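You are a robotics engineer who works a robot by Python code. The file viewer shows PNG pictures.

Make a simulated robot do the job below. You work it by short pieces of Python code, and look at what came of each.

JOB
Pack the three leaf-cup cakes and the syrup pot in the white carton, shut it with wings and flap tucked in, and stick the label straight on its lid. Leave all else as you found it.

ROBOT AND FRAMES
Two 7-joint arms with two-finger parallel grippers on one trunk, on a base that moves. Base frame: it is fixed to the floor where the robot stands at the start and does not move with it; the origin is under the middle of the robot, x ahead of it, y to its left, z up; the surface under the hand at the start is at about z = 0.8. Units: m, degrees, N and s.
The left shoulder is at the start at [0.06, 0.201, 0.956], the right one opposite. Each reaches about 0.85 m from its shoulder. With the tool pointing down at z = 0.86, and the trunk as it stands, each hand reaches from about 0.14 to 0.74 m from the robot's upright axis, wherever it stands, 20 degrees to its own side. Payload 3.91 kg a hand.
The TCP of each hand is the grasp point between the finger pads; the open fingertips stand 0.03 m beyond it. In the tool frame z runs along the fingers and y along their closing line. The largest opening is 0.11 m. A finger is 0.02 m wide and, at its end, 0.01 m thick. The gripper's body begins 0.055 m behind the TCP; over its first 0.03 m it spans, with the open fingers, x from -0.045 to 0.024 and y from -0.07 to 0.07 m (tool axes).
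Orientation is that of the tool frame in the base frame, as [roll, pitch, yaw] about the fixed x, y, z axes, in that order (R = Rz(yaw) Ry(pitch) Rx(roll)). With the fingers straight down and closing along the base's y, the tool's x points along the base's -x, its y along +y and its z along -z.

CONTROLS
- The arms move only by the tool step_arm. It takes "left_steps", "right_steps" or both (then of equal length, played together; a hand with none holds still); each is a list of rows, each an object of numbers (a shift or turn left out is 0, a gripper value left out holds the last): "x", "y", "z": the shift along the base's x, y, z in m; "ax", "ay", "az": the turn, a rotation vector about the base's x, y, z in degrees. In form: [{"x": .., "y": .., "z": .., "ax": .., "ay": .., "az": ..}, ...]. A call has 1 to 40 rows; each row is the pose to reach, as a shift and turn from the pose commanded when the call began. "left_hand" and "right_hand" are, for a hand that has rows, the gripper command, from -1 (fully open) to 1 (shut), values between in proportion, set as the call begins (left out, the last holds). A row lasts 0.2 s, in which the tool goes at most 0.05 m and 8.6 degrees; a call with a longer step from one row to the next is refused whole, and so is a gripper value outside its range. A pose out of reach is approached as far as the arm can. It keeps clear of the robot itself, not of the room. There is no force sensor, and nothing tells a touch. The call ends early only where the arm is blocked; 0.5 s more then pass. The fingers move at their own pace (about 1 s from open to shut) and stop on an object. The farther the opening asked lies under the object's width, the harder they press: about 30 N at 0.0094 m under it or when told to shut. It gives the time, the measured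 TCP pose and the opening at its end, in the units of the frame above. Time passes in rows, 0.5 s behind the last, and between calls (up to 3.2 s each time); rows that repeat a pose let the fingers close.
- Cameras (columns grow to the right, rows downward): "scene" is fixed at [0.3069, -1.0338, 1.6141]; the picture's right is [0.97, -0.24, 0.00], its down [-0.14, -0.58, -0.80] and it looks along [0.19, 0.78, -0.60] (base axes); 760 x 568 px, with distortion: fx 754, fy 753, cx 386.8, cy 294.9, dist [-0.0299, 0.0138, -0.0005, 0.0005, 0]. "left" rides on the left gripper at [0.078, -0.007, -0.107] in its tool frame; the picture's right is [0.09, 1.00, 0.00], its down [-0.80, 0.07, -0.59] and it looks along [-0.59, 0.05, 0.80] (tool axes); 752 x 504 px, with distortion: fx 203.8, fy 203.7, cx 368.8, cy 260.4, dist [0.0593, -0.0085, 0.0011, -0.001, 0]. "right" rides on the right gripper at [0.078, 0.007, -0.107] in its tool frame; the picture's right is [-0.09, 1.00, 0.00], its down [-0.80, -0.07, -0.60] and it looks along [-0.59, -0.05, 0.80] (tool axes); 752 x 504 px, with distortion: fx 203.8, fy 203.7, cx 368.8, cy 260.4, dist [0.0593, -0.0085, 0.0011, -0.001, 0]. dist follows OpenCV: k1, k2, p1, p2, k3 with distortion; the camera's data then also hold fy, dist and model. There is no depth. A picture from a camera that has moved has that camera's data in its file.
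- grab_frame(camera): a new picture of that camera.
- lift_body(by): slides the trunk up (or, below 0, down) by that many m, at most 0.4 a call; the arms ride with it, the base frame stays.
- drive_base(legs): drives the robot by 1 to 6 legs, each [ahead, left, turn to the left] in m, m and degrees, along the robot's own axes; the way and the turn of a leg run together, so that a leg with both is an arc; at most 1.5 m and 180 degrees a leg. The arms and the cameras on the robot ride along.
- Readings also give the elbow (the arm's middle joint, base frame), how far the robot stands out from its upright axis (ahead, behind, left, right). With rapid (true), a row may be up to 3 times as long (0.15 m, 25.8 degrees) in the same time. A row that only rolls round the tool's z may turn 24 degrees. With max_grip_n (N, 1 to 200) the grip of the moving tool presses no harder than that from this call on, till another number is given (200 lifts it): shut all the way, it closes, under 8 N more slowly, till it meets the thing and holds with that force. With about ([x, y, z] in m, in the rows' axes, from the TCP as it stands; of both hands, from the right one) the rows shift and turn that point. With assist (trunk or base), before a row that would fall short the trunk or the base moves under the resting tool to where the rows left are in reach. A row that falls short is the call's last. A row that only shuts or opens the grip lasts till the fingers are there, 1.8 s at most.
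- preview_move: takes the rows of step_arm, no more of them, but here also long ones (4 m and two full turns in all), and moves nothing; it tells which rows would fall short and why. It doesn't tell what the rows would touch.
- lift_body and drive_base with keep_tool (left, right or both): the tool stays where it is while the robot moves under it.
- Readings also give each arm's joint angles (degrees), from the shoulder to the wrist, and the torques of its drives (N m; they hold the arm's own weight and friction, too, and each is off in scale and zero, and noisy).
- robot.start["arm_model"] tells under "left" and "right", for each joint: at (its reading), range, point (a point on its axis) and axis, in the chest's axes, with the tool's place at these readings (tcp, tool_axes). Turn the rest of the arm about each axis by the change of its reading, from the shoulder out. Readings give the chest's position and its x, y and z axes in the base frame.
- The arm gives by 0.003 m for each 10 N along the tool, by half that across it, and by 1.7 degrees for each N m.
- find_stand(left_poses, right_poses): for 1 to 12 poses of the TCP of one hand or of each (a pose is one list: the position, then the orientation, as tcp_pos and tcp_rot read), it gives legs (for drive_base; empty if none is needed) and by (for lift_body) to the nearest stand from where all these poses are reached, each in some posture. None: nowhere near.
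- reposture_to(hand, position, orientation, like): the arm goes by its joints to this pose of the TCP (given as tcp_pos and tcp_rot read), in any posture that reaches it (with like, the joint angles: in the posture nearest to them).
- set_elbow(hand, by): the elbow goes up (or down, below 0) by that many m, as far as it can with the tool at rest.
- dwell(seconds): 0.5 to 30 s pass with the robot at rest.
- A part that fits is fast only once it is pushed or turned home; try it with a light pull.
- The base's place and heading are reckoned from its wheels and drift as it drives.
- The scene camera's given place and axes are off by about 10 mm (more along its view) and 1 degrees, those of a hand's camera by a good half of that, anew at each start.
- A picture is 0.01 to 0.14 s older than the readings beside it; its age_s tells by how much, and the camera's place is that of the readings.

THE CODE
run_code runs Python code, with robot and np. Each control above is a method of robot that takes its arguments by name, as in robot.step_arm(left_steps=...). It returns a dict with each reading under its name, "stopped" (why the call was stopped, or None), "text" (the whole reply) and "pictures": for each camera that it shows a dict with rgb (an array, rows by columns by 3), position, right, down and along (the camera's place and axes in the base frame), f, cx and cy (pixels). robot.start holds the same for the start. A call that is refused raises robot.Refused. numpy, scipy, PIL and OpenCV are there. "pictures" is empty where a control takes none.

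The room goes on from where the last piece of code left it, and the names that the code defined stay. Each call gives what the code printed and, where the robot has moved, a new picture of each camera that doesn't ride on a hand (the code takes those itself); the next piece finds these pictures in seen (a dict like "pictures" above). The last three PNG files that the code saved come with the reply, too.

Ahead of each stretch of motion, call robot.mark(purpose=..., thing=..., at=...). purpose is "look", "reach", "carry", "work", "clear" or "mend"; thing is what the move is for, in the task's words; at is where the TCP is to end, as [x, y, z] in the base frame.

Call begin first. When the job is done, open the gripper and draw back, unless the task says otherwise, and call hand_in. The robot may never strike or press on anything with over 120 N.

Request:
begin()

```text
The code runs in /workdir/runs/start0.
time_s: 0.0
left_tcp_pos: [0.5155, -0.0256, 0.9723]
left_tcp_rot: [180.0, 0.0, 180.0]
left_grip_width: 0.1101
left_joint angles: [-32.8, 46.0, -0.6, 63.4, -16.6, 81.8, 36.3]
left_joint torques: [-4.63, -14.11, 3.29, -4.81, 0.18, 0.11, -0.13]
left_elbow: [0.266, 0.1587, 1.2207]
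right_tcp_pos: [0.3552, -0.4512, 0.9537]
right_tcp_rot: [180.0, 0.1, -179.9]
right_grip_width: 0.11
right_joint angles: [22.8, 5.0, -6.8, 95.9, -17.9, 69.7, -24.8]
right_joint torques: [-2.01, -7.29, 1.52, -7.49, -0.21, 0.09, 0.03]
right_elbow: [0.0844, -0.3297, 1.2678]
trunk travel left (down, up): [-0.4, 0.19]
robot x, y, heading: [-0.0032, 0.0021, 0.2]
stands out: [0.568, 0.287, 0.296, 0.521]
chest position: [0.0009, -0.0014, 0.9565]
chest axes: [[1.0, 0.0, -0.0017], [0.0, 1.0, 0.0011], [0.0017, -0.0011, 1.0]]
at 0 s; pictures: scene
```

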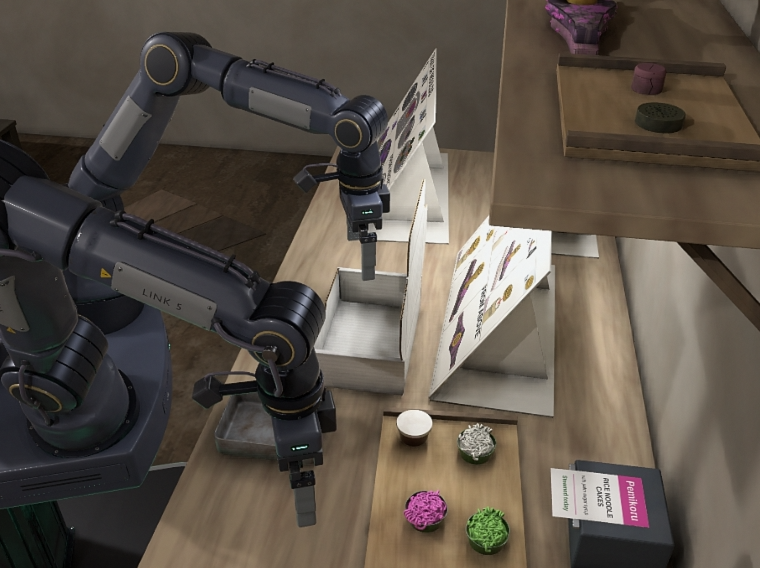

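```python
from PIL import Image
import json
print(robot.start.keys())
for k,v in robot.start.items():
    if k not in('pictures',): print(k, v)
P={}
for c in ['scene','left','right']:
    r=robot.grab_frame(camera=c)
    p=r['pictures'][c]
    P[c]=p
    print({k:(v if k!='rgb' else v.shape) for k,v in p.items()})
    im=Image.fromarray(p['rgb']); im.resize((im.width*2,im.height*2),Image.LANCZOS).save(f'{c}0.png')
```

```text
dict_keys(['stopped', 'text', 'time_s', 'left_tcp_pos', 'left_tcp_rot', 'left_grip_width', 'left_joint angles', 'left_joint torques', 'left_elbow', 'right_tcp_pos', 'right_tcp_rot', 'right_grip_width', 'right_joint angles', 'right_joint torques', 'right_elbow', 'trunk travel left (down, up)', 'robot x, y, heading', 'stands out', 'chest position', 'chest axes', 'pictures', 'arm_model'])
stopped None
text time_s: 0.0
left_tcp_pos: [0.5155, -0.0256, 0.9723]
left_tcp_rot: [180.0, 0.0, 180.0]
left_grip_width: 0.1101
left_joint angles: [-32.8, 46.0, -0.6, 63.4, -16.6, 81.8, 36.3]
left_joint torques: [-4.63, -14.11, 3.29, -4.81, 0.18, 0.11, -0.13]
left_elbow: [0.266, 0.1587, 1.2207]
right_tcp_pos: [0.3552, -0.4512, 0.9537]
right_tcp_rot: [180.0, 0.1, -179.9]
right_grip_width: 0.11
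right_joint angles: [22.8, 5.0, -6.8, 95.9, -17.9, 69.7, -24.8]
right_joint torques: [-2.01, -7.29, 1.52, -7.49, -0.21, 0.09, 0.03]
right_elbow: [0.0844, -0.3297, 1.2678]
trunk travel left (down, up): [-0.4, 0.19]
robot x, y, heading: [-0.0032, 0.0021, 0.2]
stands out: [0.568, 0.287, 0.296, 0.521]
chest position: [0.0009, -0.0014, 0.9565]
chest axes: [[1.0, 0.0, -0.0017], [0.0, 1.0, 0.0011], [0.0017, -0.0011, 1.0]]
time_s 0.0
left_tcp_pos [0.5155, -0.0256, 0.9723]
left_tcp_rot [180.0, 0.0, 180.0]
left_grip_width 0.1101
left_joint angles [-32.8, 46.0, -0.6, 63.4, -16.6, 81.8, 36.3]
left_joint torques [-4.63, -14.11, 3.29, -4.81, 0.18, 0.11, -0.13]
left_elbow [0.266, 0.1587, 1.2207]
right_tcp_pos [0.3552, -0.4512, 0.9537]
right_tcp_rot [180.0, 0.1, -179.9]
right_grip_width 0.11
right_joint angles [22.8, 5.0, -6.8, 95.9, -17.9, 69.7, -24.8]
right_joint torques [-2.01, -7.29, 1.52, -7.49, -0.21, 0.09, 0.03]
right_elbow [0.0844, -0.3297, 1.2678]
trunk travel left (down, up) [-0.4, 0.19]
robot x, y, heading [-0.0032, 0.0021, 0.2]
stands out [0.568, 0.287, 0.296, 0.521]
chest position [0.0009, -0.0014, 0.9565]
chest axes [[1.0, 0.0, -0.0017], [0.0, 1.0, 0.0011], [0.0017, -0.0011, 1.0]]
arm_model {'left': {'at': [-32.76, 45.98, -0.59, 63.44, -16.62, 81.84, 36.32], 'range': [[-129.0, 129.0], [-84.0, 118.0], [-147.0, 147.0], [2.0, 152.0], [-164.0, 164.0], [-115.0, 115.0], [-172.0, 172.0]], 'point': [[0.0586, 0.1471, -0.151], [0.0583, 0.2024, 0.0001], [0.1195, 0.1896, 0.0799], [0.2623, 0.1597, 0.2662], [0.342, 0.1012, 0.2525], [0.5114, -0.0231, 0.2232], [0.5116, -0.0233, 0.1532]], 'axis': [[-0.0016, 0.3439, 0.939], [0.5416, 0.7897, -0.2883], [-0.6034, 0.1263, -0.7874], [0.5355, 0.7959, -0.2826], [-0.7984, 0.5862, 0.1381], [0.5919, 0.806, 0.0007], [-0.0036, 0.0018, 1.0]], 'slides':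 [False, False, False, False, False, False, False], 'tcp': [0.5121, -0.0235, 0.0182], 'tool_axes': [[-1.0, -0.0004, -0.0036], [-0.0004, 1.0, -0.0018], [0.0036, -0.0018, -1.0]]}, 'right': {'at': [22.83, 4.96, -6.79, 95.94, -17.86, 69.74, -24.81], 'range': [[-129.0, 129.0], [-84.0, 118.0], [-147.0, 147.0], [2.0, 152.0], [-164.0, 164.0], [-115.0, 115.0], [-172.0, 172.0]], 'point': [[0.0586, -0.1453, -0.1507], [0.0583, -0.2004, 0.0005], [0.0663, -0.2381, 0.0943], [0.0847, -0.3261, 0.3132], [0.17, -0.3654, 0.279], [0.3511, -0.4487, 0.2065], [0.3514, -0.4488, 0.1365]], 'axis': [[0.0016, 0.3419, -0.9398], [0.3874, 0.8661, 0.3158], [0.0781, -0.3721, 0.9249], [0.4933, 0.8206, 0.2885], [0.8537, -0.3929, -0.3419], [0.4182, 0.9084, 0.0003], [0.0043, -0.0016, -1.0]], 'slides': [False, False, False, False, False, False, False], 'tcp': [0.352, -0.4491, 0.0015], 'tool_axes': [[-1.0, -0.0016, -0.0043], [-0.0016, 1.0, -0.0017], [0.0043, -0.0016, -1.0]]}}
{'position': array([ 0.3069, -1.0338,  1.6141]), 'right': array([ 0.9714, -0.2375,  0.    ]), 'down': array([-0.1427, -0.5837, -0.7993]), 'along': array([ 0.1898,  0.7765, -0.6009]), 'f': 754.0, 'cx': 386.8, 'cy': 294.9, 'fy': 753.0, 'dist': array([-0.0299,  0.0138, -0.0005,  0.0005,  0.    ]), 'model': 'radial', 'age_s': 0.038, 'rgb': (568, 760, 3)}
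{'position': array([ 0.4393, -0.0309,  1.0794]), 'right': array([-8.860e-02,  9.961e-01,  3.000e-04]), 'down': array([0.8012, 0.0711, 0.5941]), 'along': array([ 0.5918,  0.0529, -0.8044]), 'f': 203.8, 'cx': 368.8, 'cy': 260.4, 'fy': 203.7, 'dist': array([ 0.0593, -0.0085,  0.0011, -0.001 ,  0.    ]), 'model': 'radial', 'age_s': 0.043, 'rgb': (504, 752, 3)}
{'position': array([ 0.2765, -0.4448,  1.063 ]), 'right': array([ 8.480e-02,  9.964e-01, -3.000e-04]), 'down': array([ 0.8008, -0.068 ,  0.5951]), 'along': array([ 0.5929, -0.0507, -0.8036]), 'f': 203.8, 'cx': 368.8, 'cy': 260.4, 'fy': 203.7, 'dist': array([ 0.0593, -0.0085,  0.0011, -0.001 ,  0.    ]), 'model': 'radial', 'age_s': 0.04, 'rgb': (504, 752, 3)}
at 0 s; pictures: scene0.png, left0.png, right0.png
```

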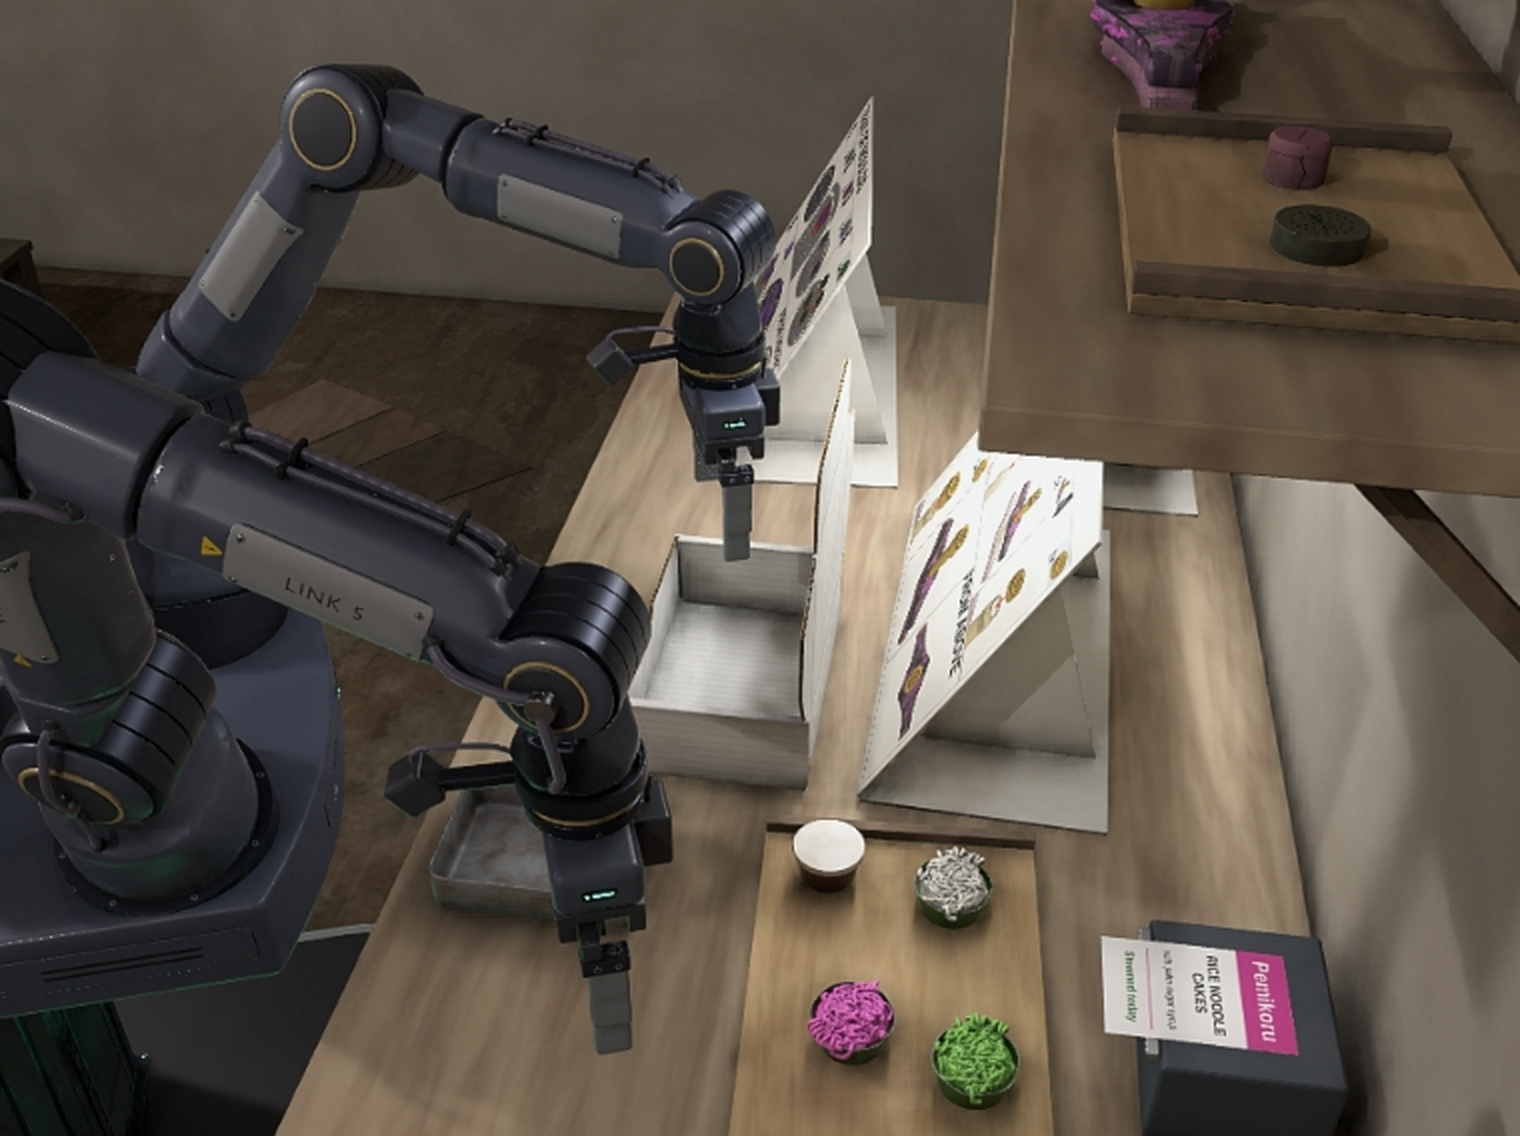

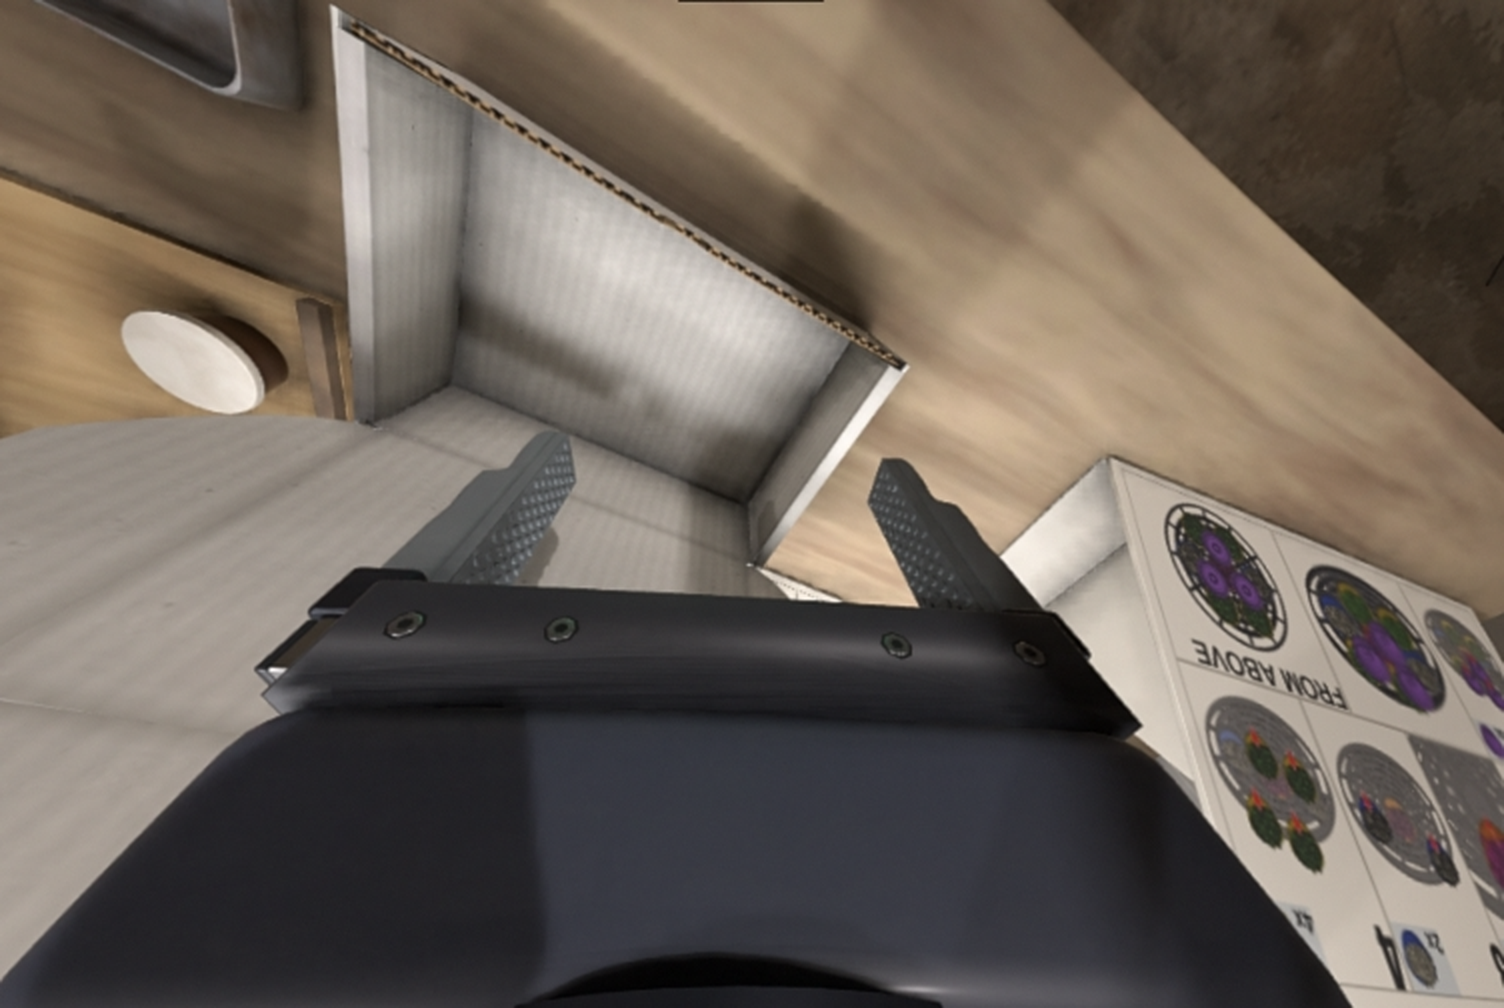

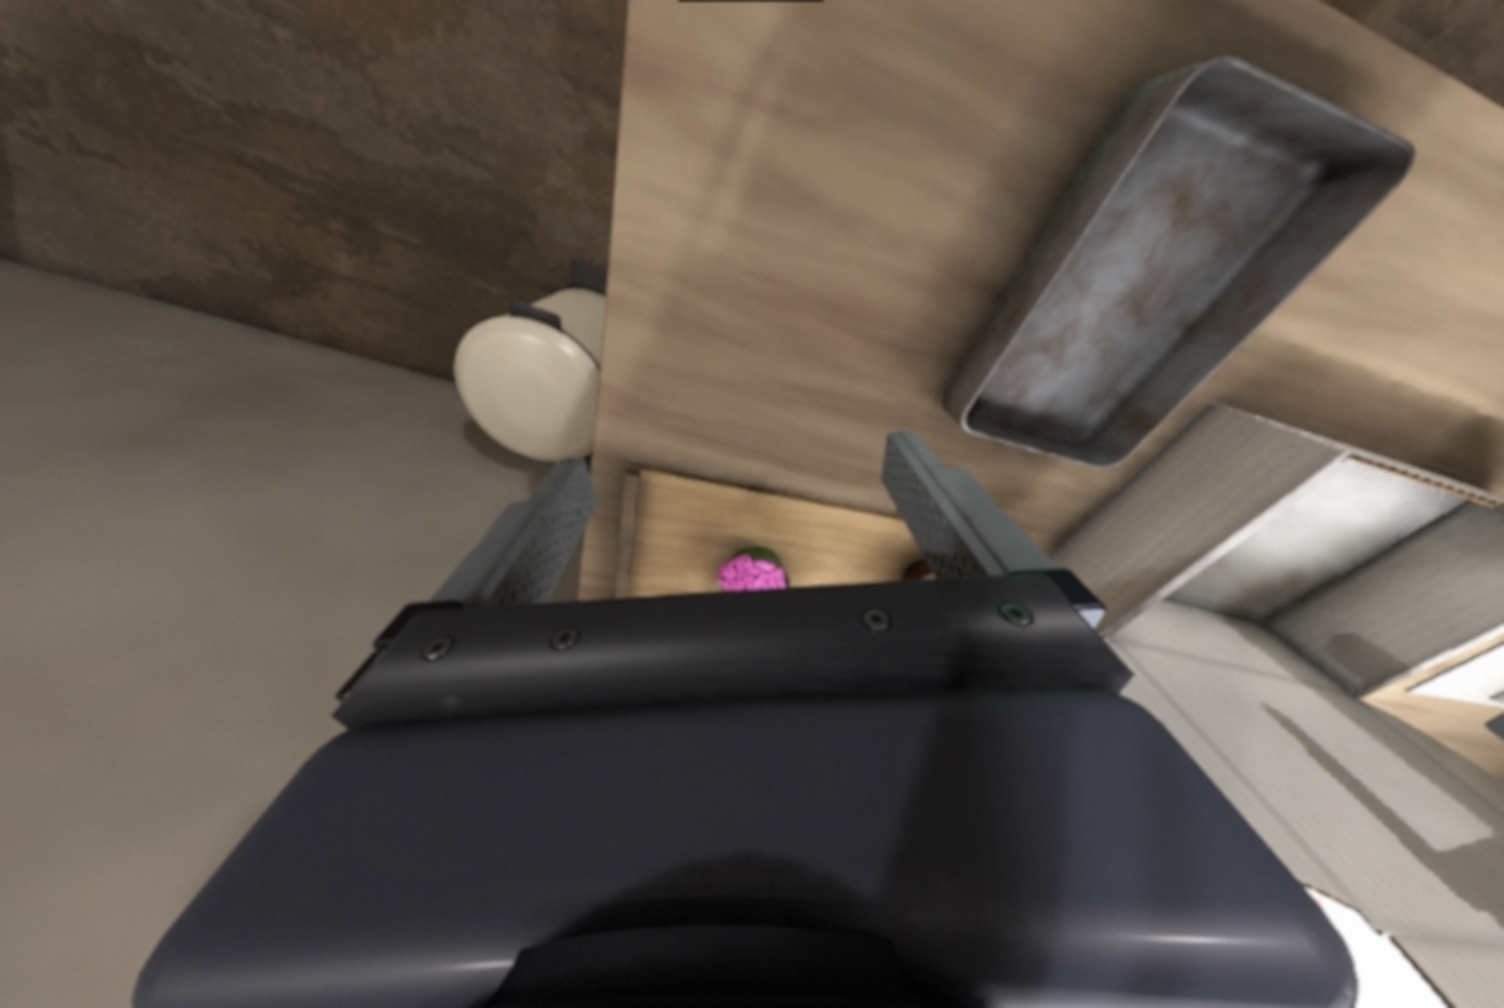

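```python
import cv2
from scipy.spatial.transform import Rotation as Rot
from PIL import ImageDraw
np.set_printoptions(precision=4,suppress=True)
def Kd(p): return np.array([[p['f'],0,p['cx']],[0,p['fy'],p['cy']],[0,0,1.]]), np.array(p['dist'],float)
def Rc(p): return np.array([p['right'],p['down'],p['along']]).T
def ray(p,u,v):
    K,d=Kd(p)
    n=cv2.undistortPointsIter(np.array([[[u,v]]],float),K,d,None,None,(cv2.TERM_CRITERIA_COUNT|cv2.TERM_CRITERIA_EPS,100,1e-9))[0,0]
    r=Rc(p)@np.array([n[0],n[1],1.]); return np.array(p['position']), r/np.linalg.norm(r)
def onz(p,u,v,z):
    o,r=ray(p,u,v); return o+r*(z-o[2])/r[2]
def proj(p,X):
    X=np.atleast_2d(np.array(X,float)); c=(X-p['position'])@Rc(p)
    K,d=Kd(p); uv,_=cv2.projectPoints(c,np.zeros(3),np.zeros(3),K,d); return uv[:,0,:]
def tri(*obs):
    A=np.zeros((3,3));b=np.zeros(3);L=[]
    for p,u,v in obs:
        o,r=ray(p,u,v); M=np.eye(3)-np.outer(r,r); A+=M;b+=M@o;L.append((o,M))
    X=np.linalg.solve(A,b); return X,[round(float(np.linalg.norm(M@(X-o))),4) for o,M in L]
def crop(p,box,s,name,pts=None,grid=True,step=None,gain=1.0):
    x0,y0,x1,y1=box
    a=p['rgb'] if isinstance(p,dict) else p
    if gain!=1.0: a=np.clip(a.astype(float)*gain,0,255).astype(np.uint8)
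    im=Image.fromarray(a).crop(box).resize(((x1-x0)*s,(y1-y0)*s),Image.BICUBIC)
    d=ImageDraw.Draw(im)
    st=step or (10 if s>=6 else 20)
    if grid:
        for x in range((x0//st+1)*st,x1,st):
            X=(x-x0+.5)*s; d.line([X,0,X,8],fill=(255,255,0)); d.text((X-8,9),str(x),fill=(255,255,0))
            for y in range((y0//st+1)*st,y1,st):
                Y=(y-y0+.5)*s; d.ellipse([X-1,Y-1,X+1,Y+1],fill=(0,255,255))
        for y in range((y0//st+1)*st,y1,st):
            Y=(y-y0+.5)*s; d.line([0,Y,8,Y],fill=(255,255,0)); d.text((10,Y-5),str(y),fill=(255,255,0))
    if pts is not None:
        for u,v in pts:
            X=(u-x0+.5)*s;Y=(v-y0+.5)*s; d.line([X-5,Y,X+5,Y],fill=(255,0,0)); d.line([X,Y-5,X,Y+5],fill=(255,0,0))
    im.save(name)
P0=dict(P)
crop(P['scene'],(290,160,460,410),5,'a.png')
crop(P['scene'],(360,390,690,568),4,'b.png')
crop(P['left'],(40,0,480,330),3,'c.png')
```

```text
at 0 s; pictures: a.png, b.png, c.png
```

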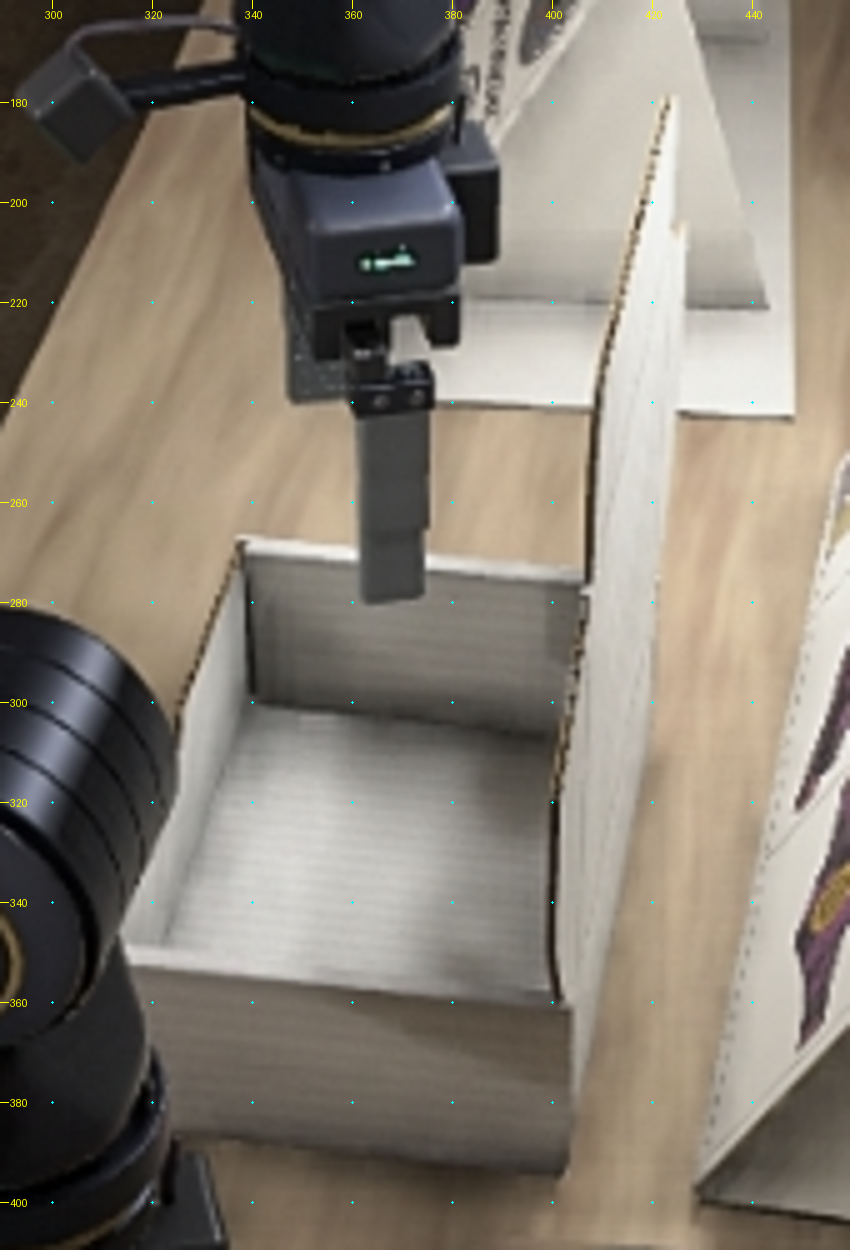

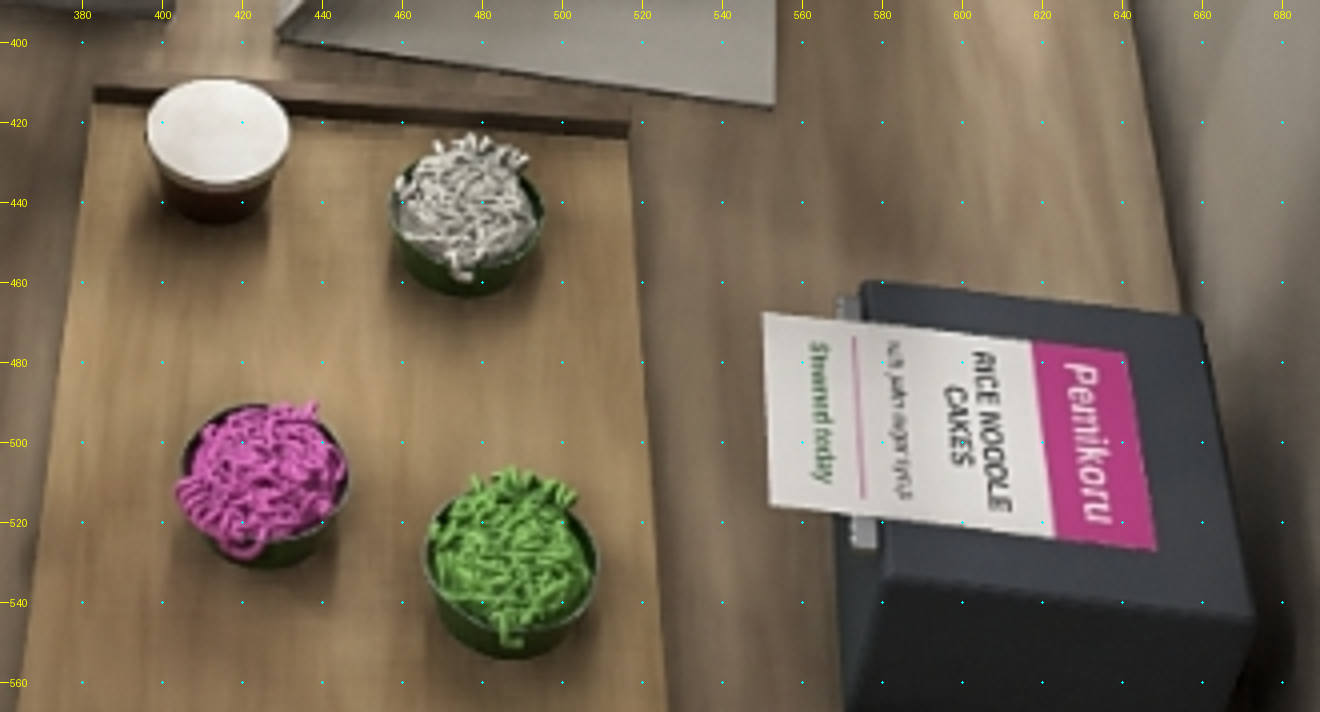

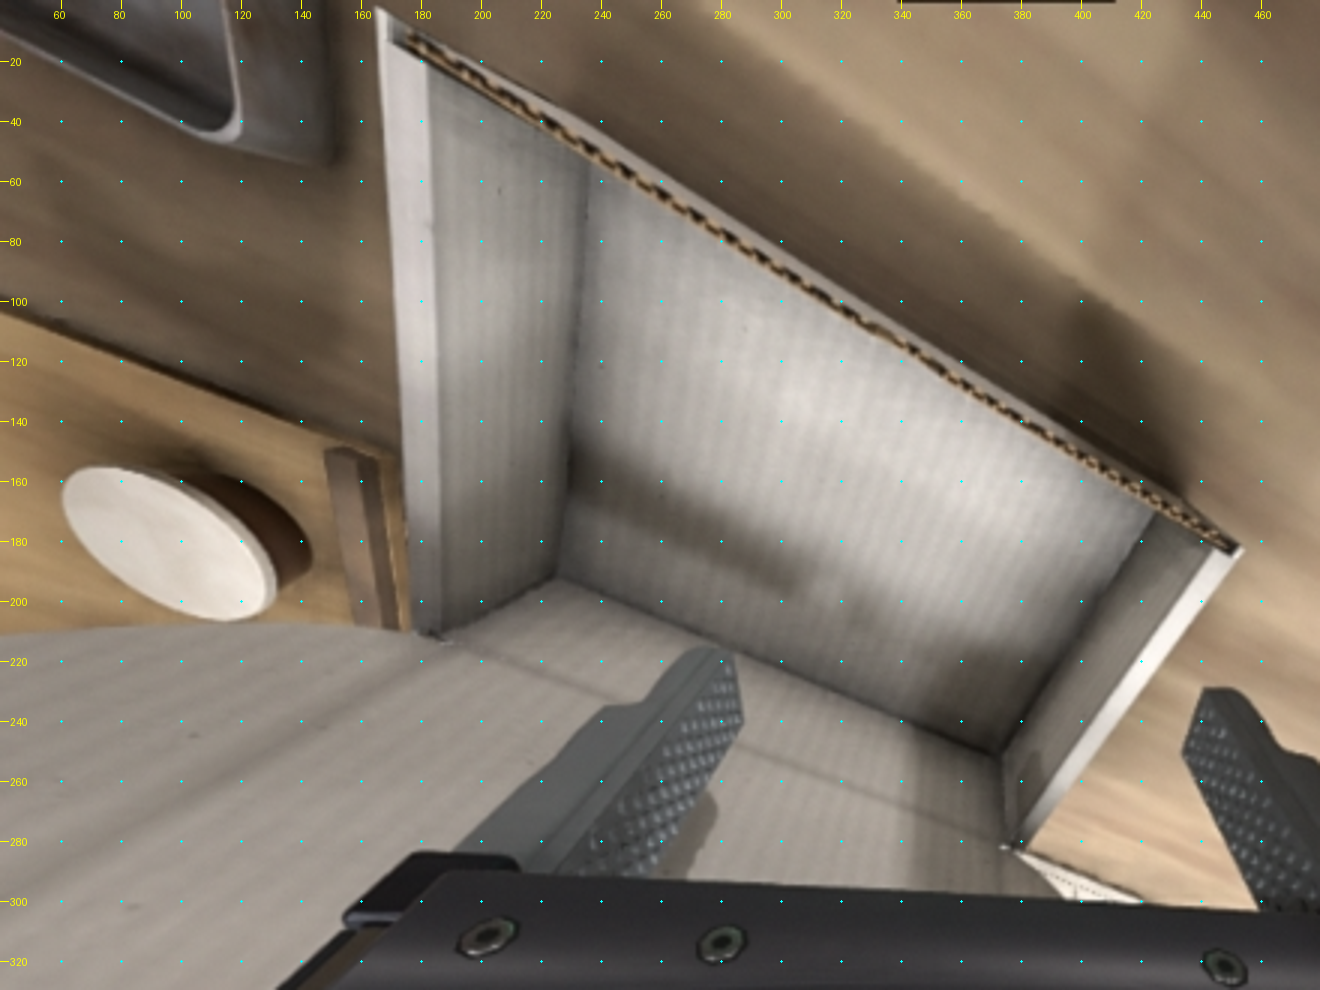

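```python
S,L,R_=P0['scene'],P0['left'],P0['right']
print('FL top',tri((S,337,267),(L,453.5,182.5)))
print('BL top',tri((S,407,274),(L,380,283)))
print('BR top',tri((S,403.5,361),(L,177,210)))
print('FR top',tri((R_,673,226),(L,165,2)))
print('BL floor',tri((S,401,306.5),(L,373,251)))
print('pot top',tri((S,414,422),(L,98,181)))
crop(R_,(500,150,752,420),5,'a.png')
crop(L,(0,180,260,504),4,'b.png',gain=1.2)
crop(S,(380,165,440,405),6,'c.png',gain=0.9)
```

```text
FL top (array([0.4908, 0.0684, 0.8421]), [0.0068, 0.0068])
BL top (array([ 0.6048, -0.0059,  0.8735]), [0.0178, 0.0178])
BR top (array([ 0.5386, -0.2244,  0.864 ]), [0.0092, 0.0092])
FR top (array([ 0.4018, -0.1608,  0.8722]), [0.0014, 0.0014])
BL floor (array([ 0.5967, -0.0134,  0.8084]), [0.0195, 0.0195])
pot top (array([ 0.5293, -0.3194,  0.8319]), [0.0087, 0.0087])
at 0 s; pictures: a.png, b.png, c.png
```

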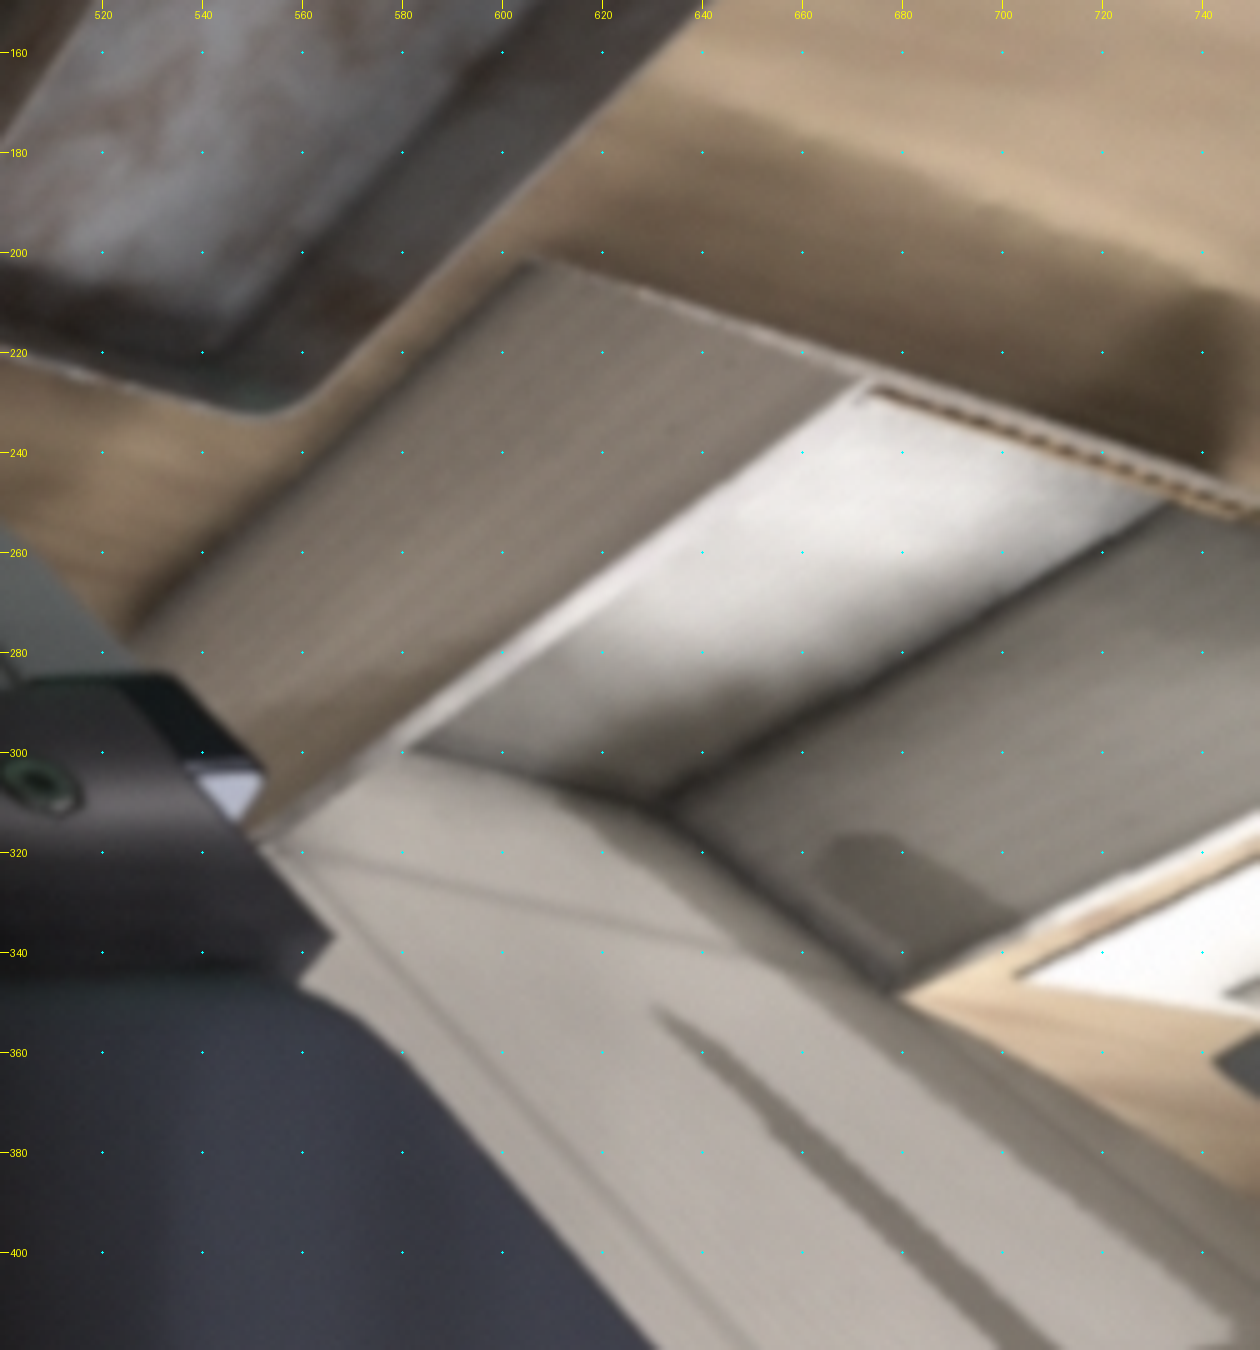

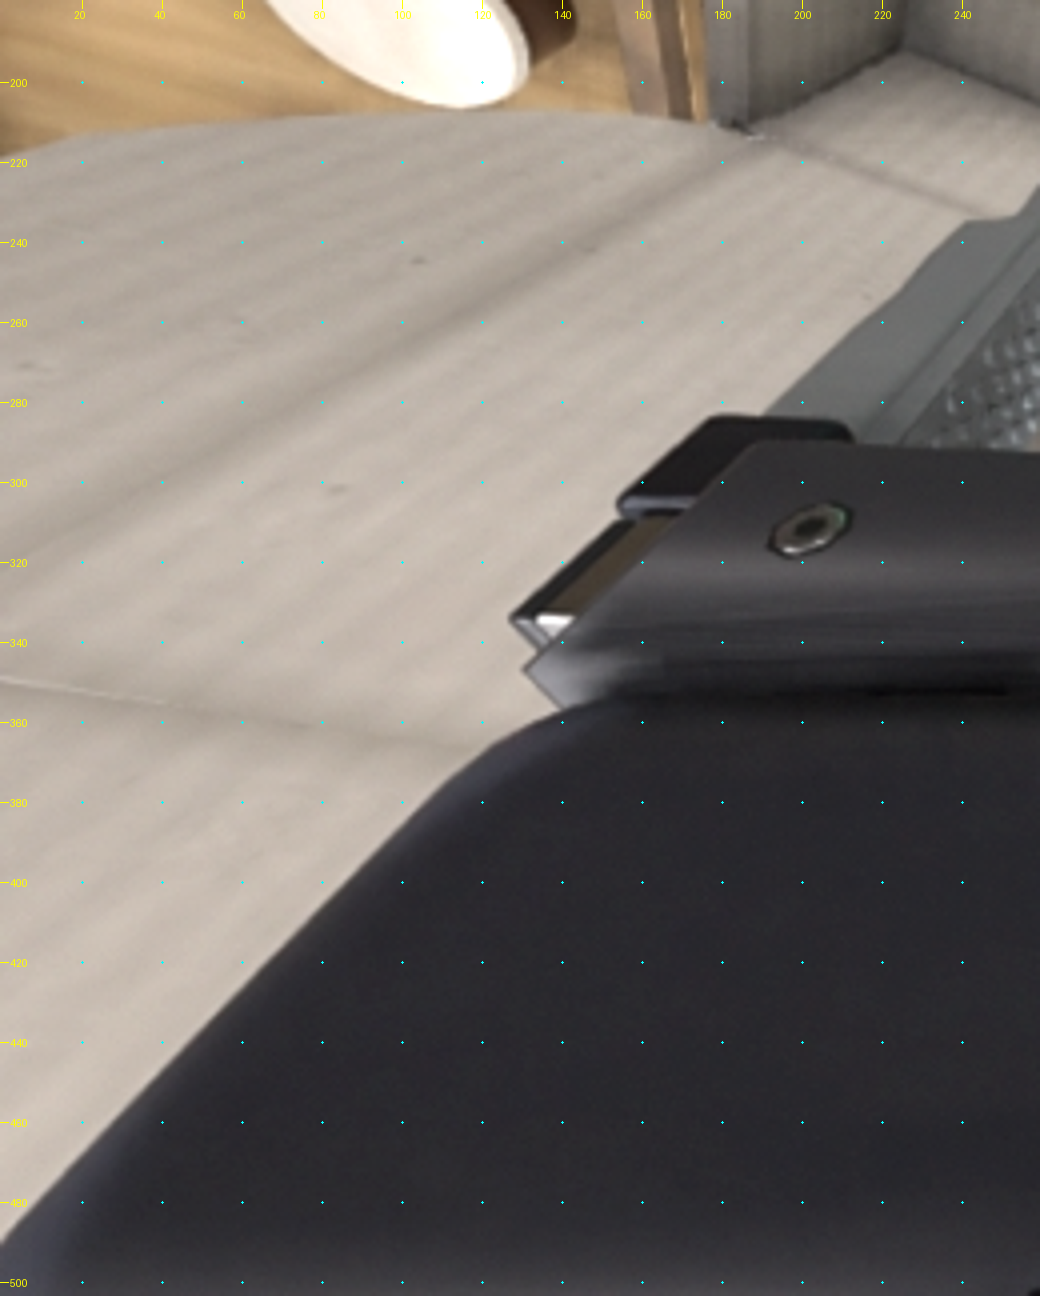

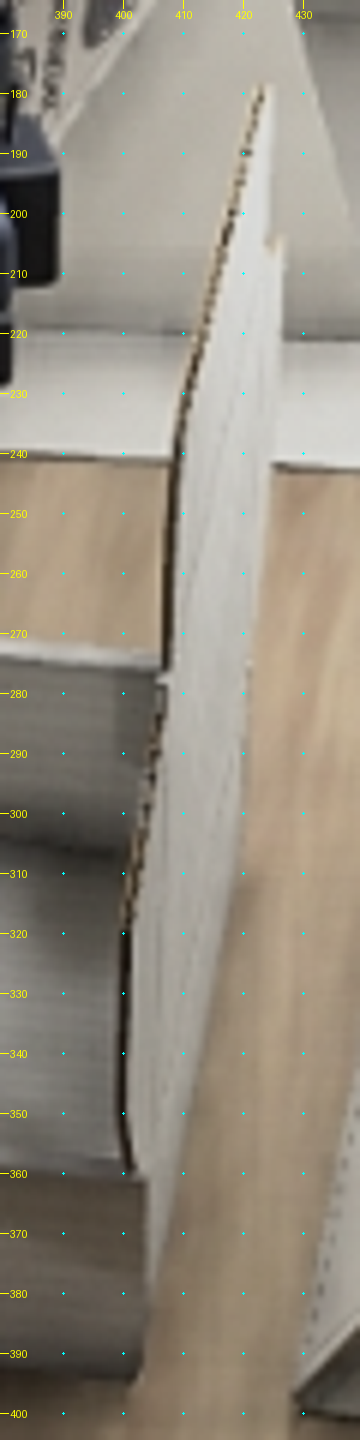

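```python
def pose(r,h): return np.array(r[h+'_tcp_pos']), Rot.from_euler('xyz',r[h+'_tcp_rot'],degrees=True).as_matrix()
def tips(r,h):
    t,Rm=pose(r,h); w=r[h+'_grip_width']/2
    return np.array([t+Rm@np.array([sx*0.01,sy*(w+o),0.03]) for sy in(-1,1) for o in (0,0.01) for sx in(-1,1)])
st=robot.start
def multi(items,name):
    ims=[]
    for it in items:
        crop(*it[:3],'tmp.png',pts=it[3] if len(it)>3 else None); ims.append(Image.open('tmp.png').copy())
    W=sum(i.width for i in ims);H=max(i.height for i in ims)
    o=Image.new('RGB',(W,H));x=0
    for i in ims: o.paste(i,(x,0)); x+=i.width
    o.save(name)
    import os; os.remove('tmp.png')
multi([(S,(335,200,395,295),10,proj(S,tips(st,'left'))),(S,(270,440,335,540),10,proj(S,tips(st,'right')))],'a.png')
multi([(L,(245,200,305,270),10,proj(L,tips(st,'left'))),(L,(420,210,480,280),10,proj(L,tips(st,'left')))],'b.png')
multi([(R_,(250,210,310,280),10,proj(R_,tips(st,'right'))),(R_,(430,200,490,270),10,proj(R_,tips(st,'right')))],'c.png')
print(proj(S,tips(st,'left')),proj(S,tips(st,'right')),proj(L,tips(st,'left')),proj(R_,tips(st,'right')))
```

```text
[[377.8792 262.7687]
 [365.4534 264.4851]
 [379.3409 266.2892]
 [366.8374 268.0282]
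 [362.9721 226.8611]
 [351.3432 228.3556]
 [361.7174 223.8387]
 [350.156  225.3152]] [[325.1709 506.4865]
 [307.3571 510.0222]
 [326.7761 513.7272]
 [308.8043 517.3277]
 [309.2974 434.7338]
 [293.0597 437.6602]
 [307.9994 428.8539]
 [291.8918 431.7328]] [[294.6198 239.8096]
 [290.9135 215.6207]
 [281.1511 238.7636]
 [276.2737 214.3142]
 [434.0931 250.3429]
 [441.6978 227.999 ]
 [446.415  251.2464]
 [455.0107 228.9944]] [[303.2342 251.1766]
 [295.8012 229.3205]
 [291.0922 252.0397]
 [282.6987 230.2631]
 [439.6771 241.1976]
 [443.0571 217.7072]
 [452.7645 240.2137]
 [457.2473 216.49  ]]
at 0 s; pictures: a.png, b.png, c.png
```

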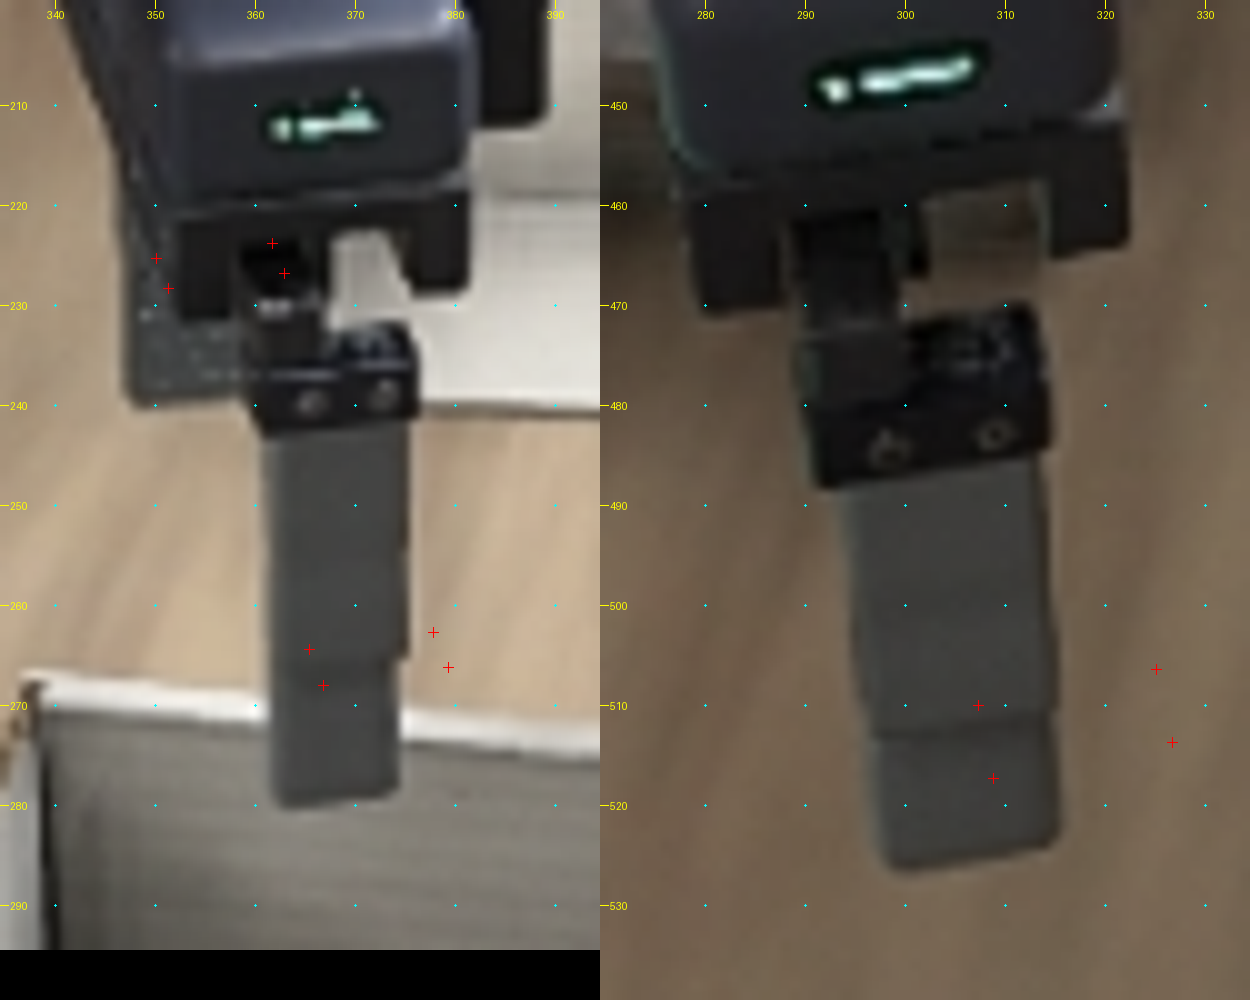

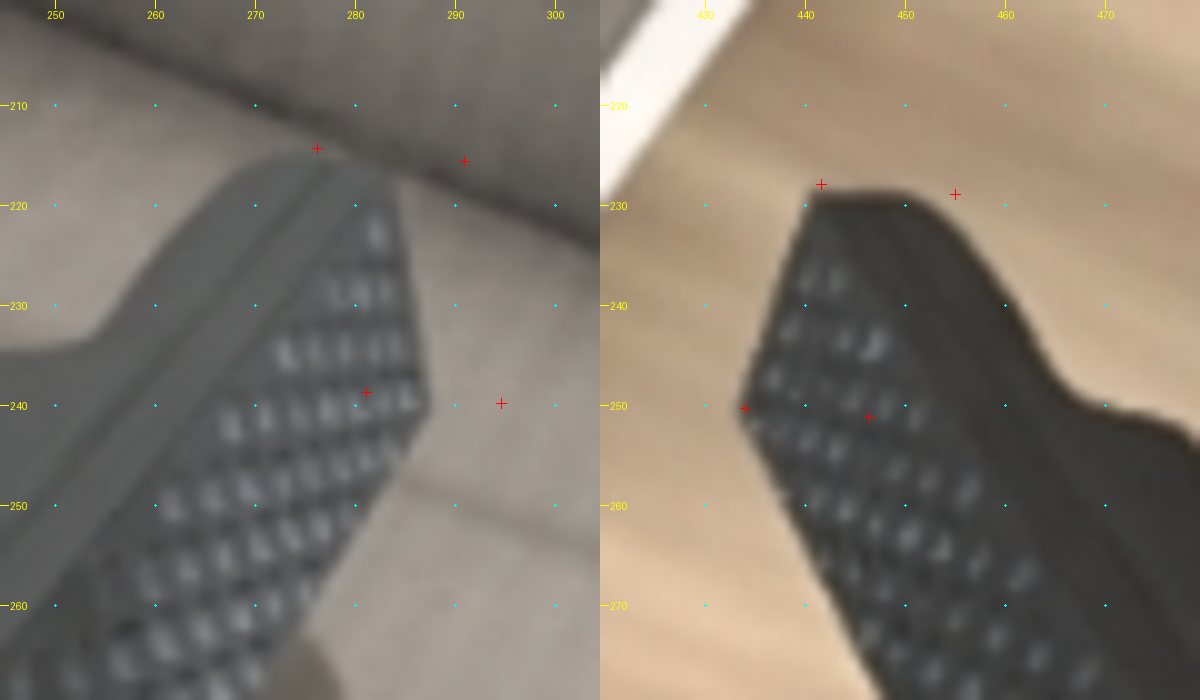

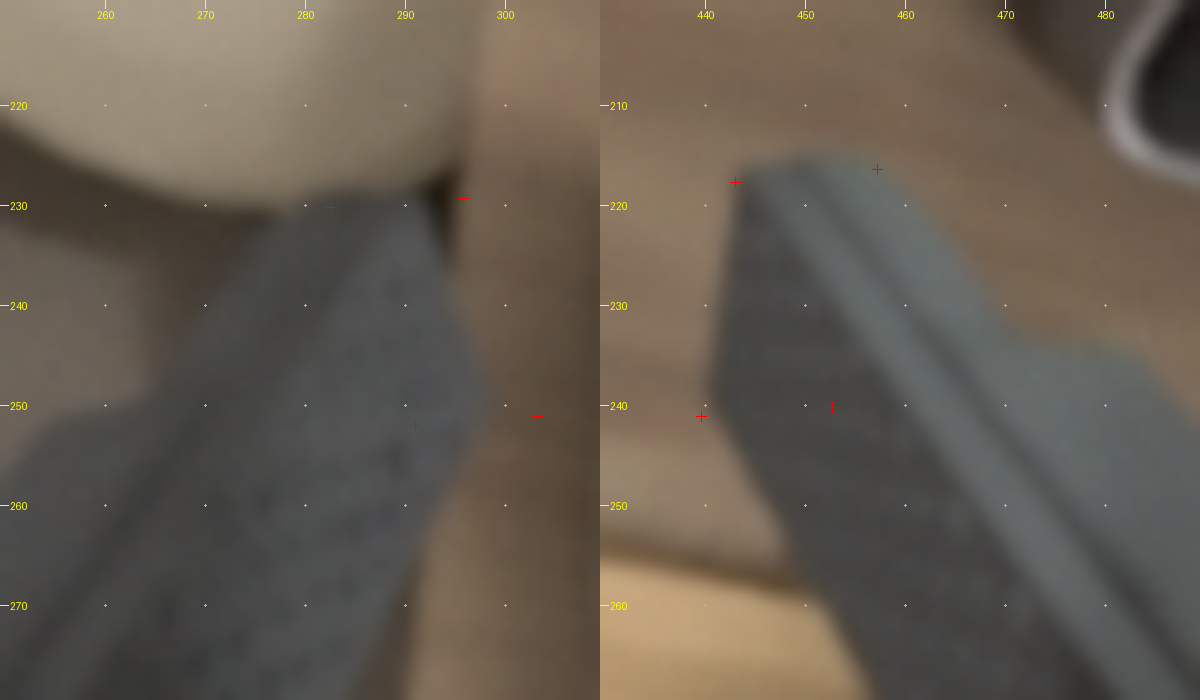

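```python
r=robot.grab_frame(camera='left'); print(r['text']); print({k:v for k,v in r.items() if k not in('pictures','text')})
print(r['pictures']['left']['position'])
multi([(S,(205,370,300,470),7),(S,(370,395,440,455),7)],'a.png')
crop(R_,(290,0,752,300),3,'b.png')
multi([(L,(530,210,640,330),6),(S,(320,215,400,290),7)],'c.png')
```

```text
taken
{'stopped': None, 'taken': ''}
[ 0.4393 -0.0309  1.0794]
at 0 s; pictures: a.png, b.png, c.png
```

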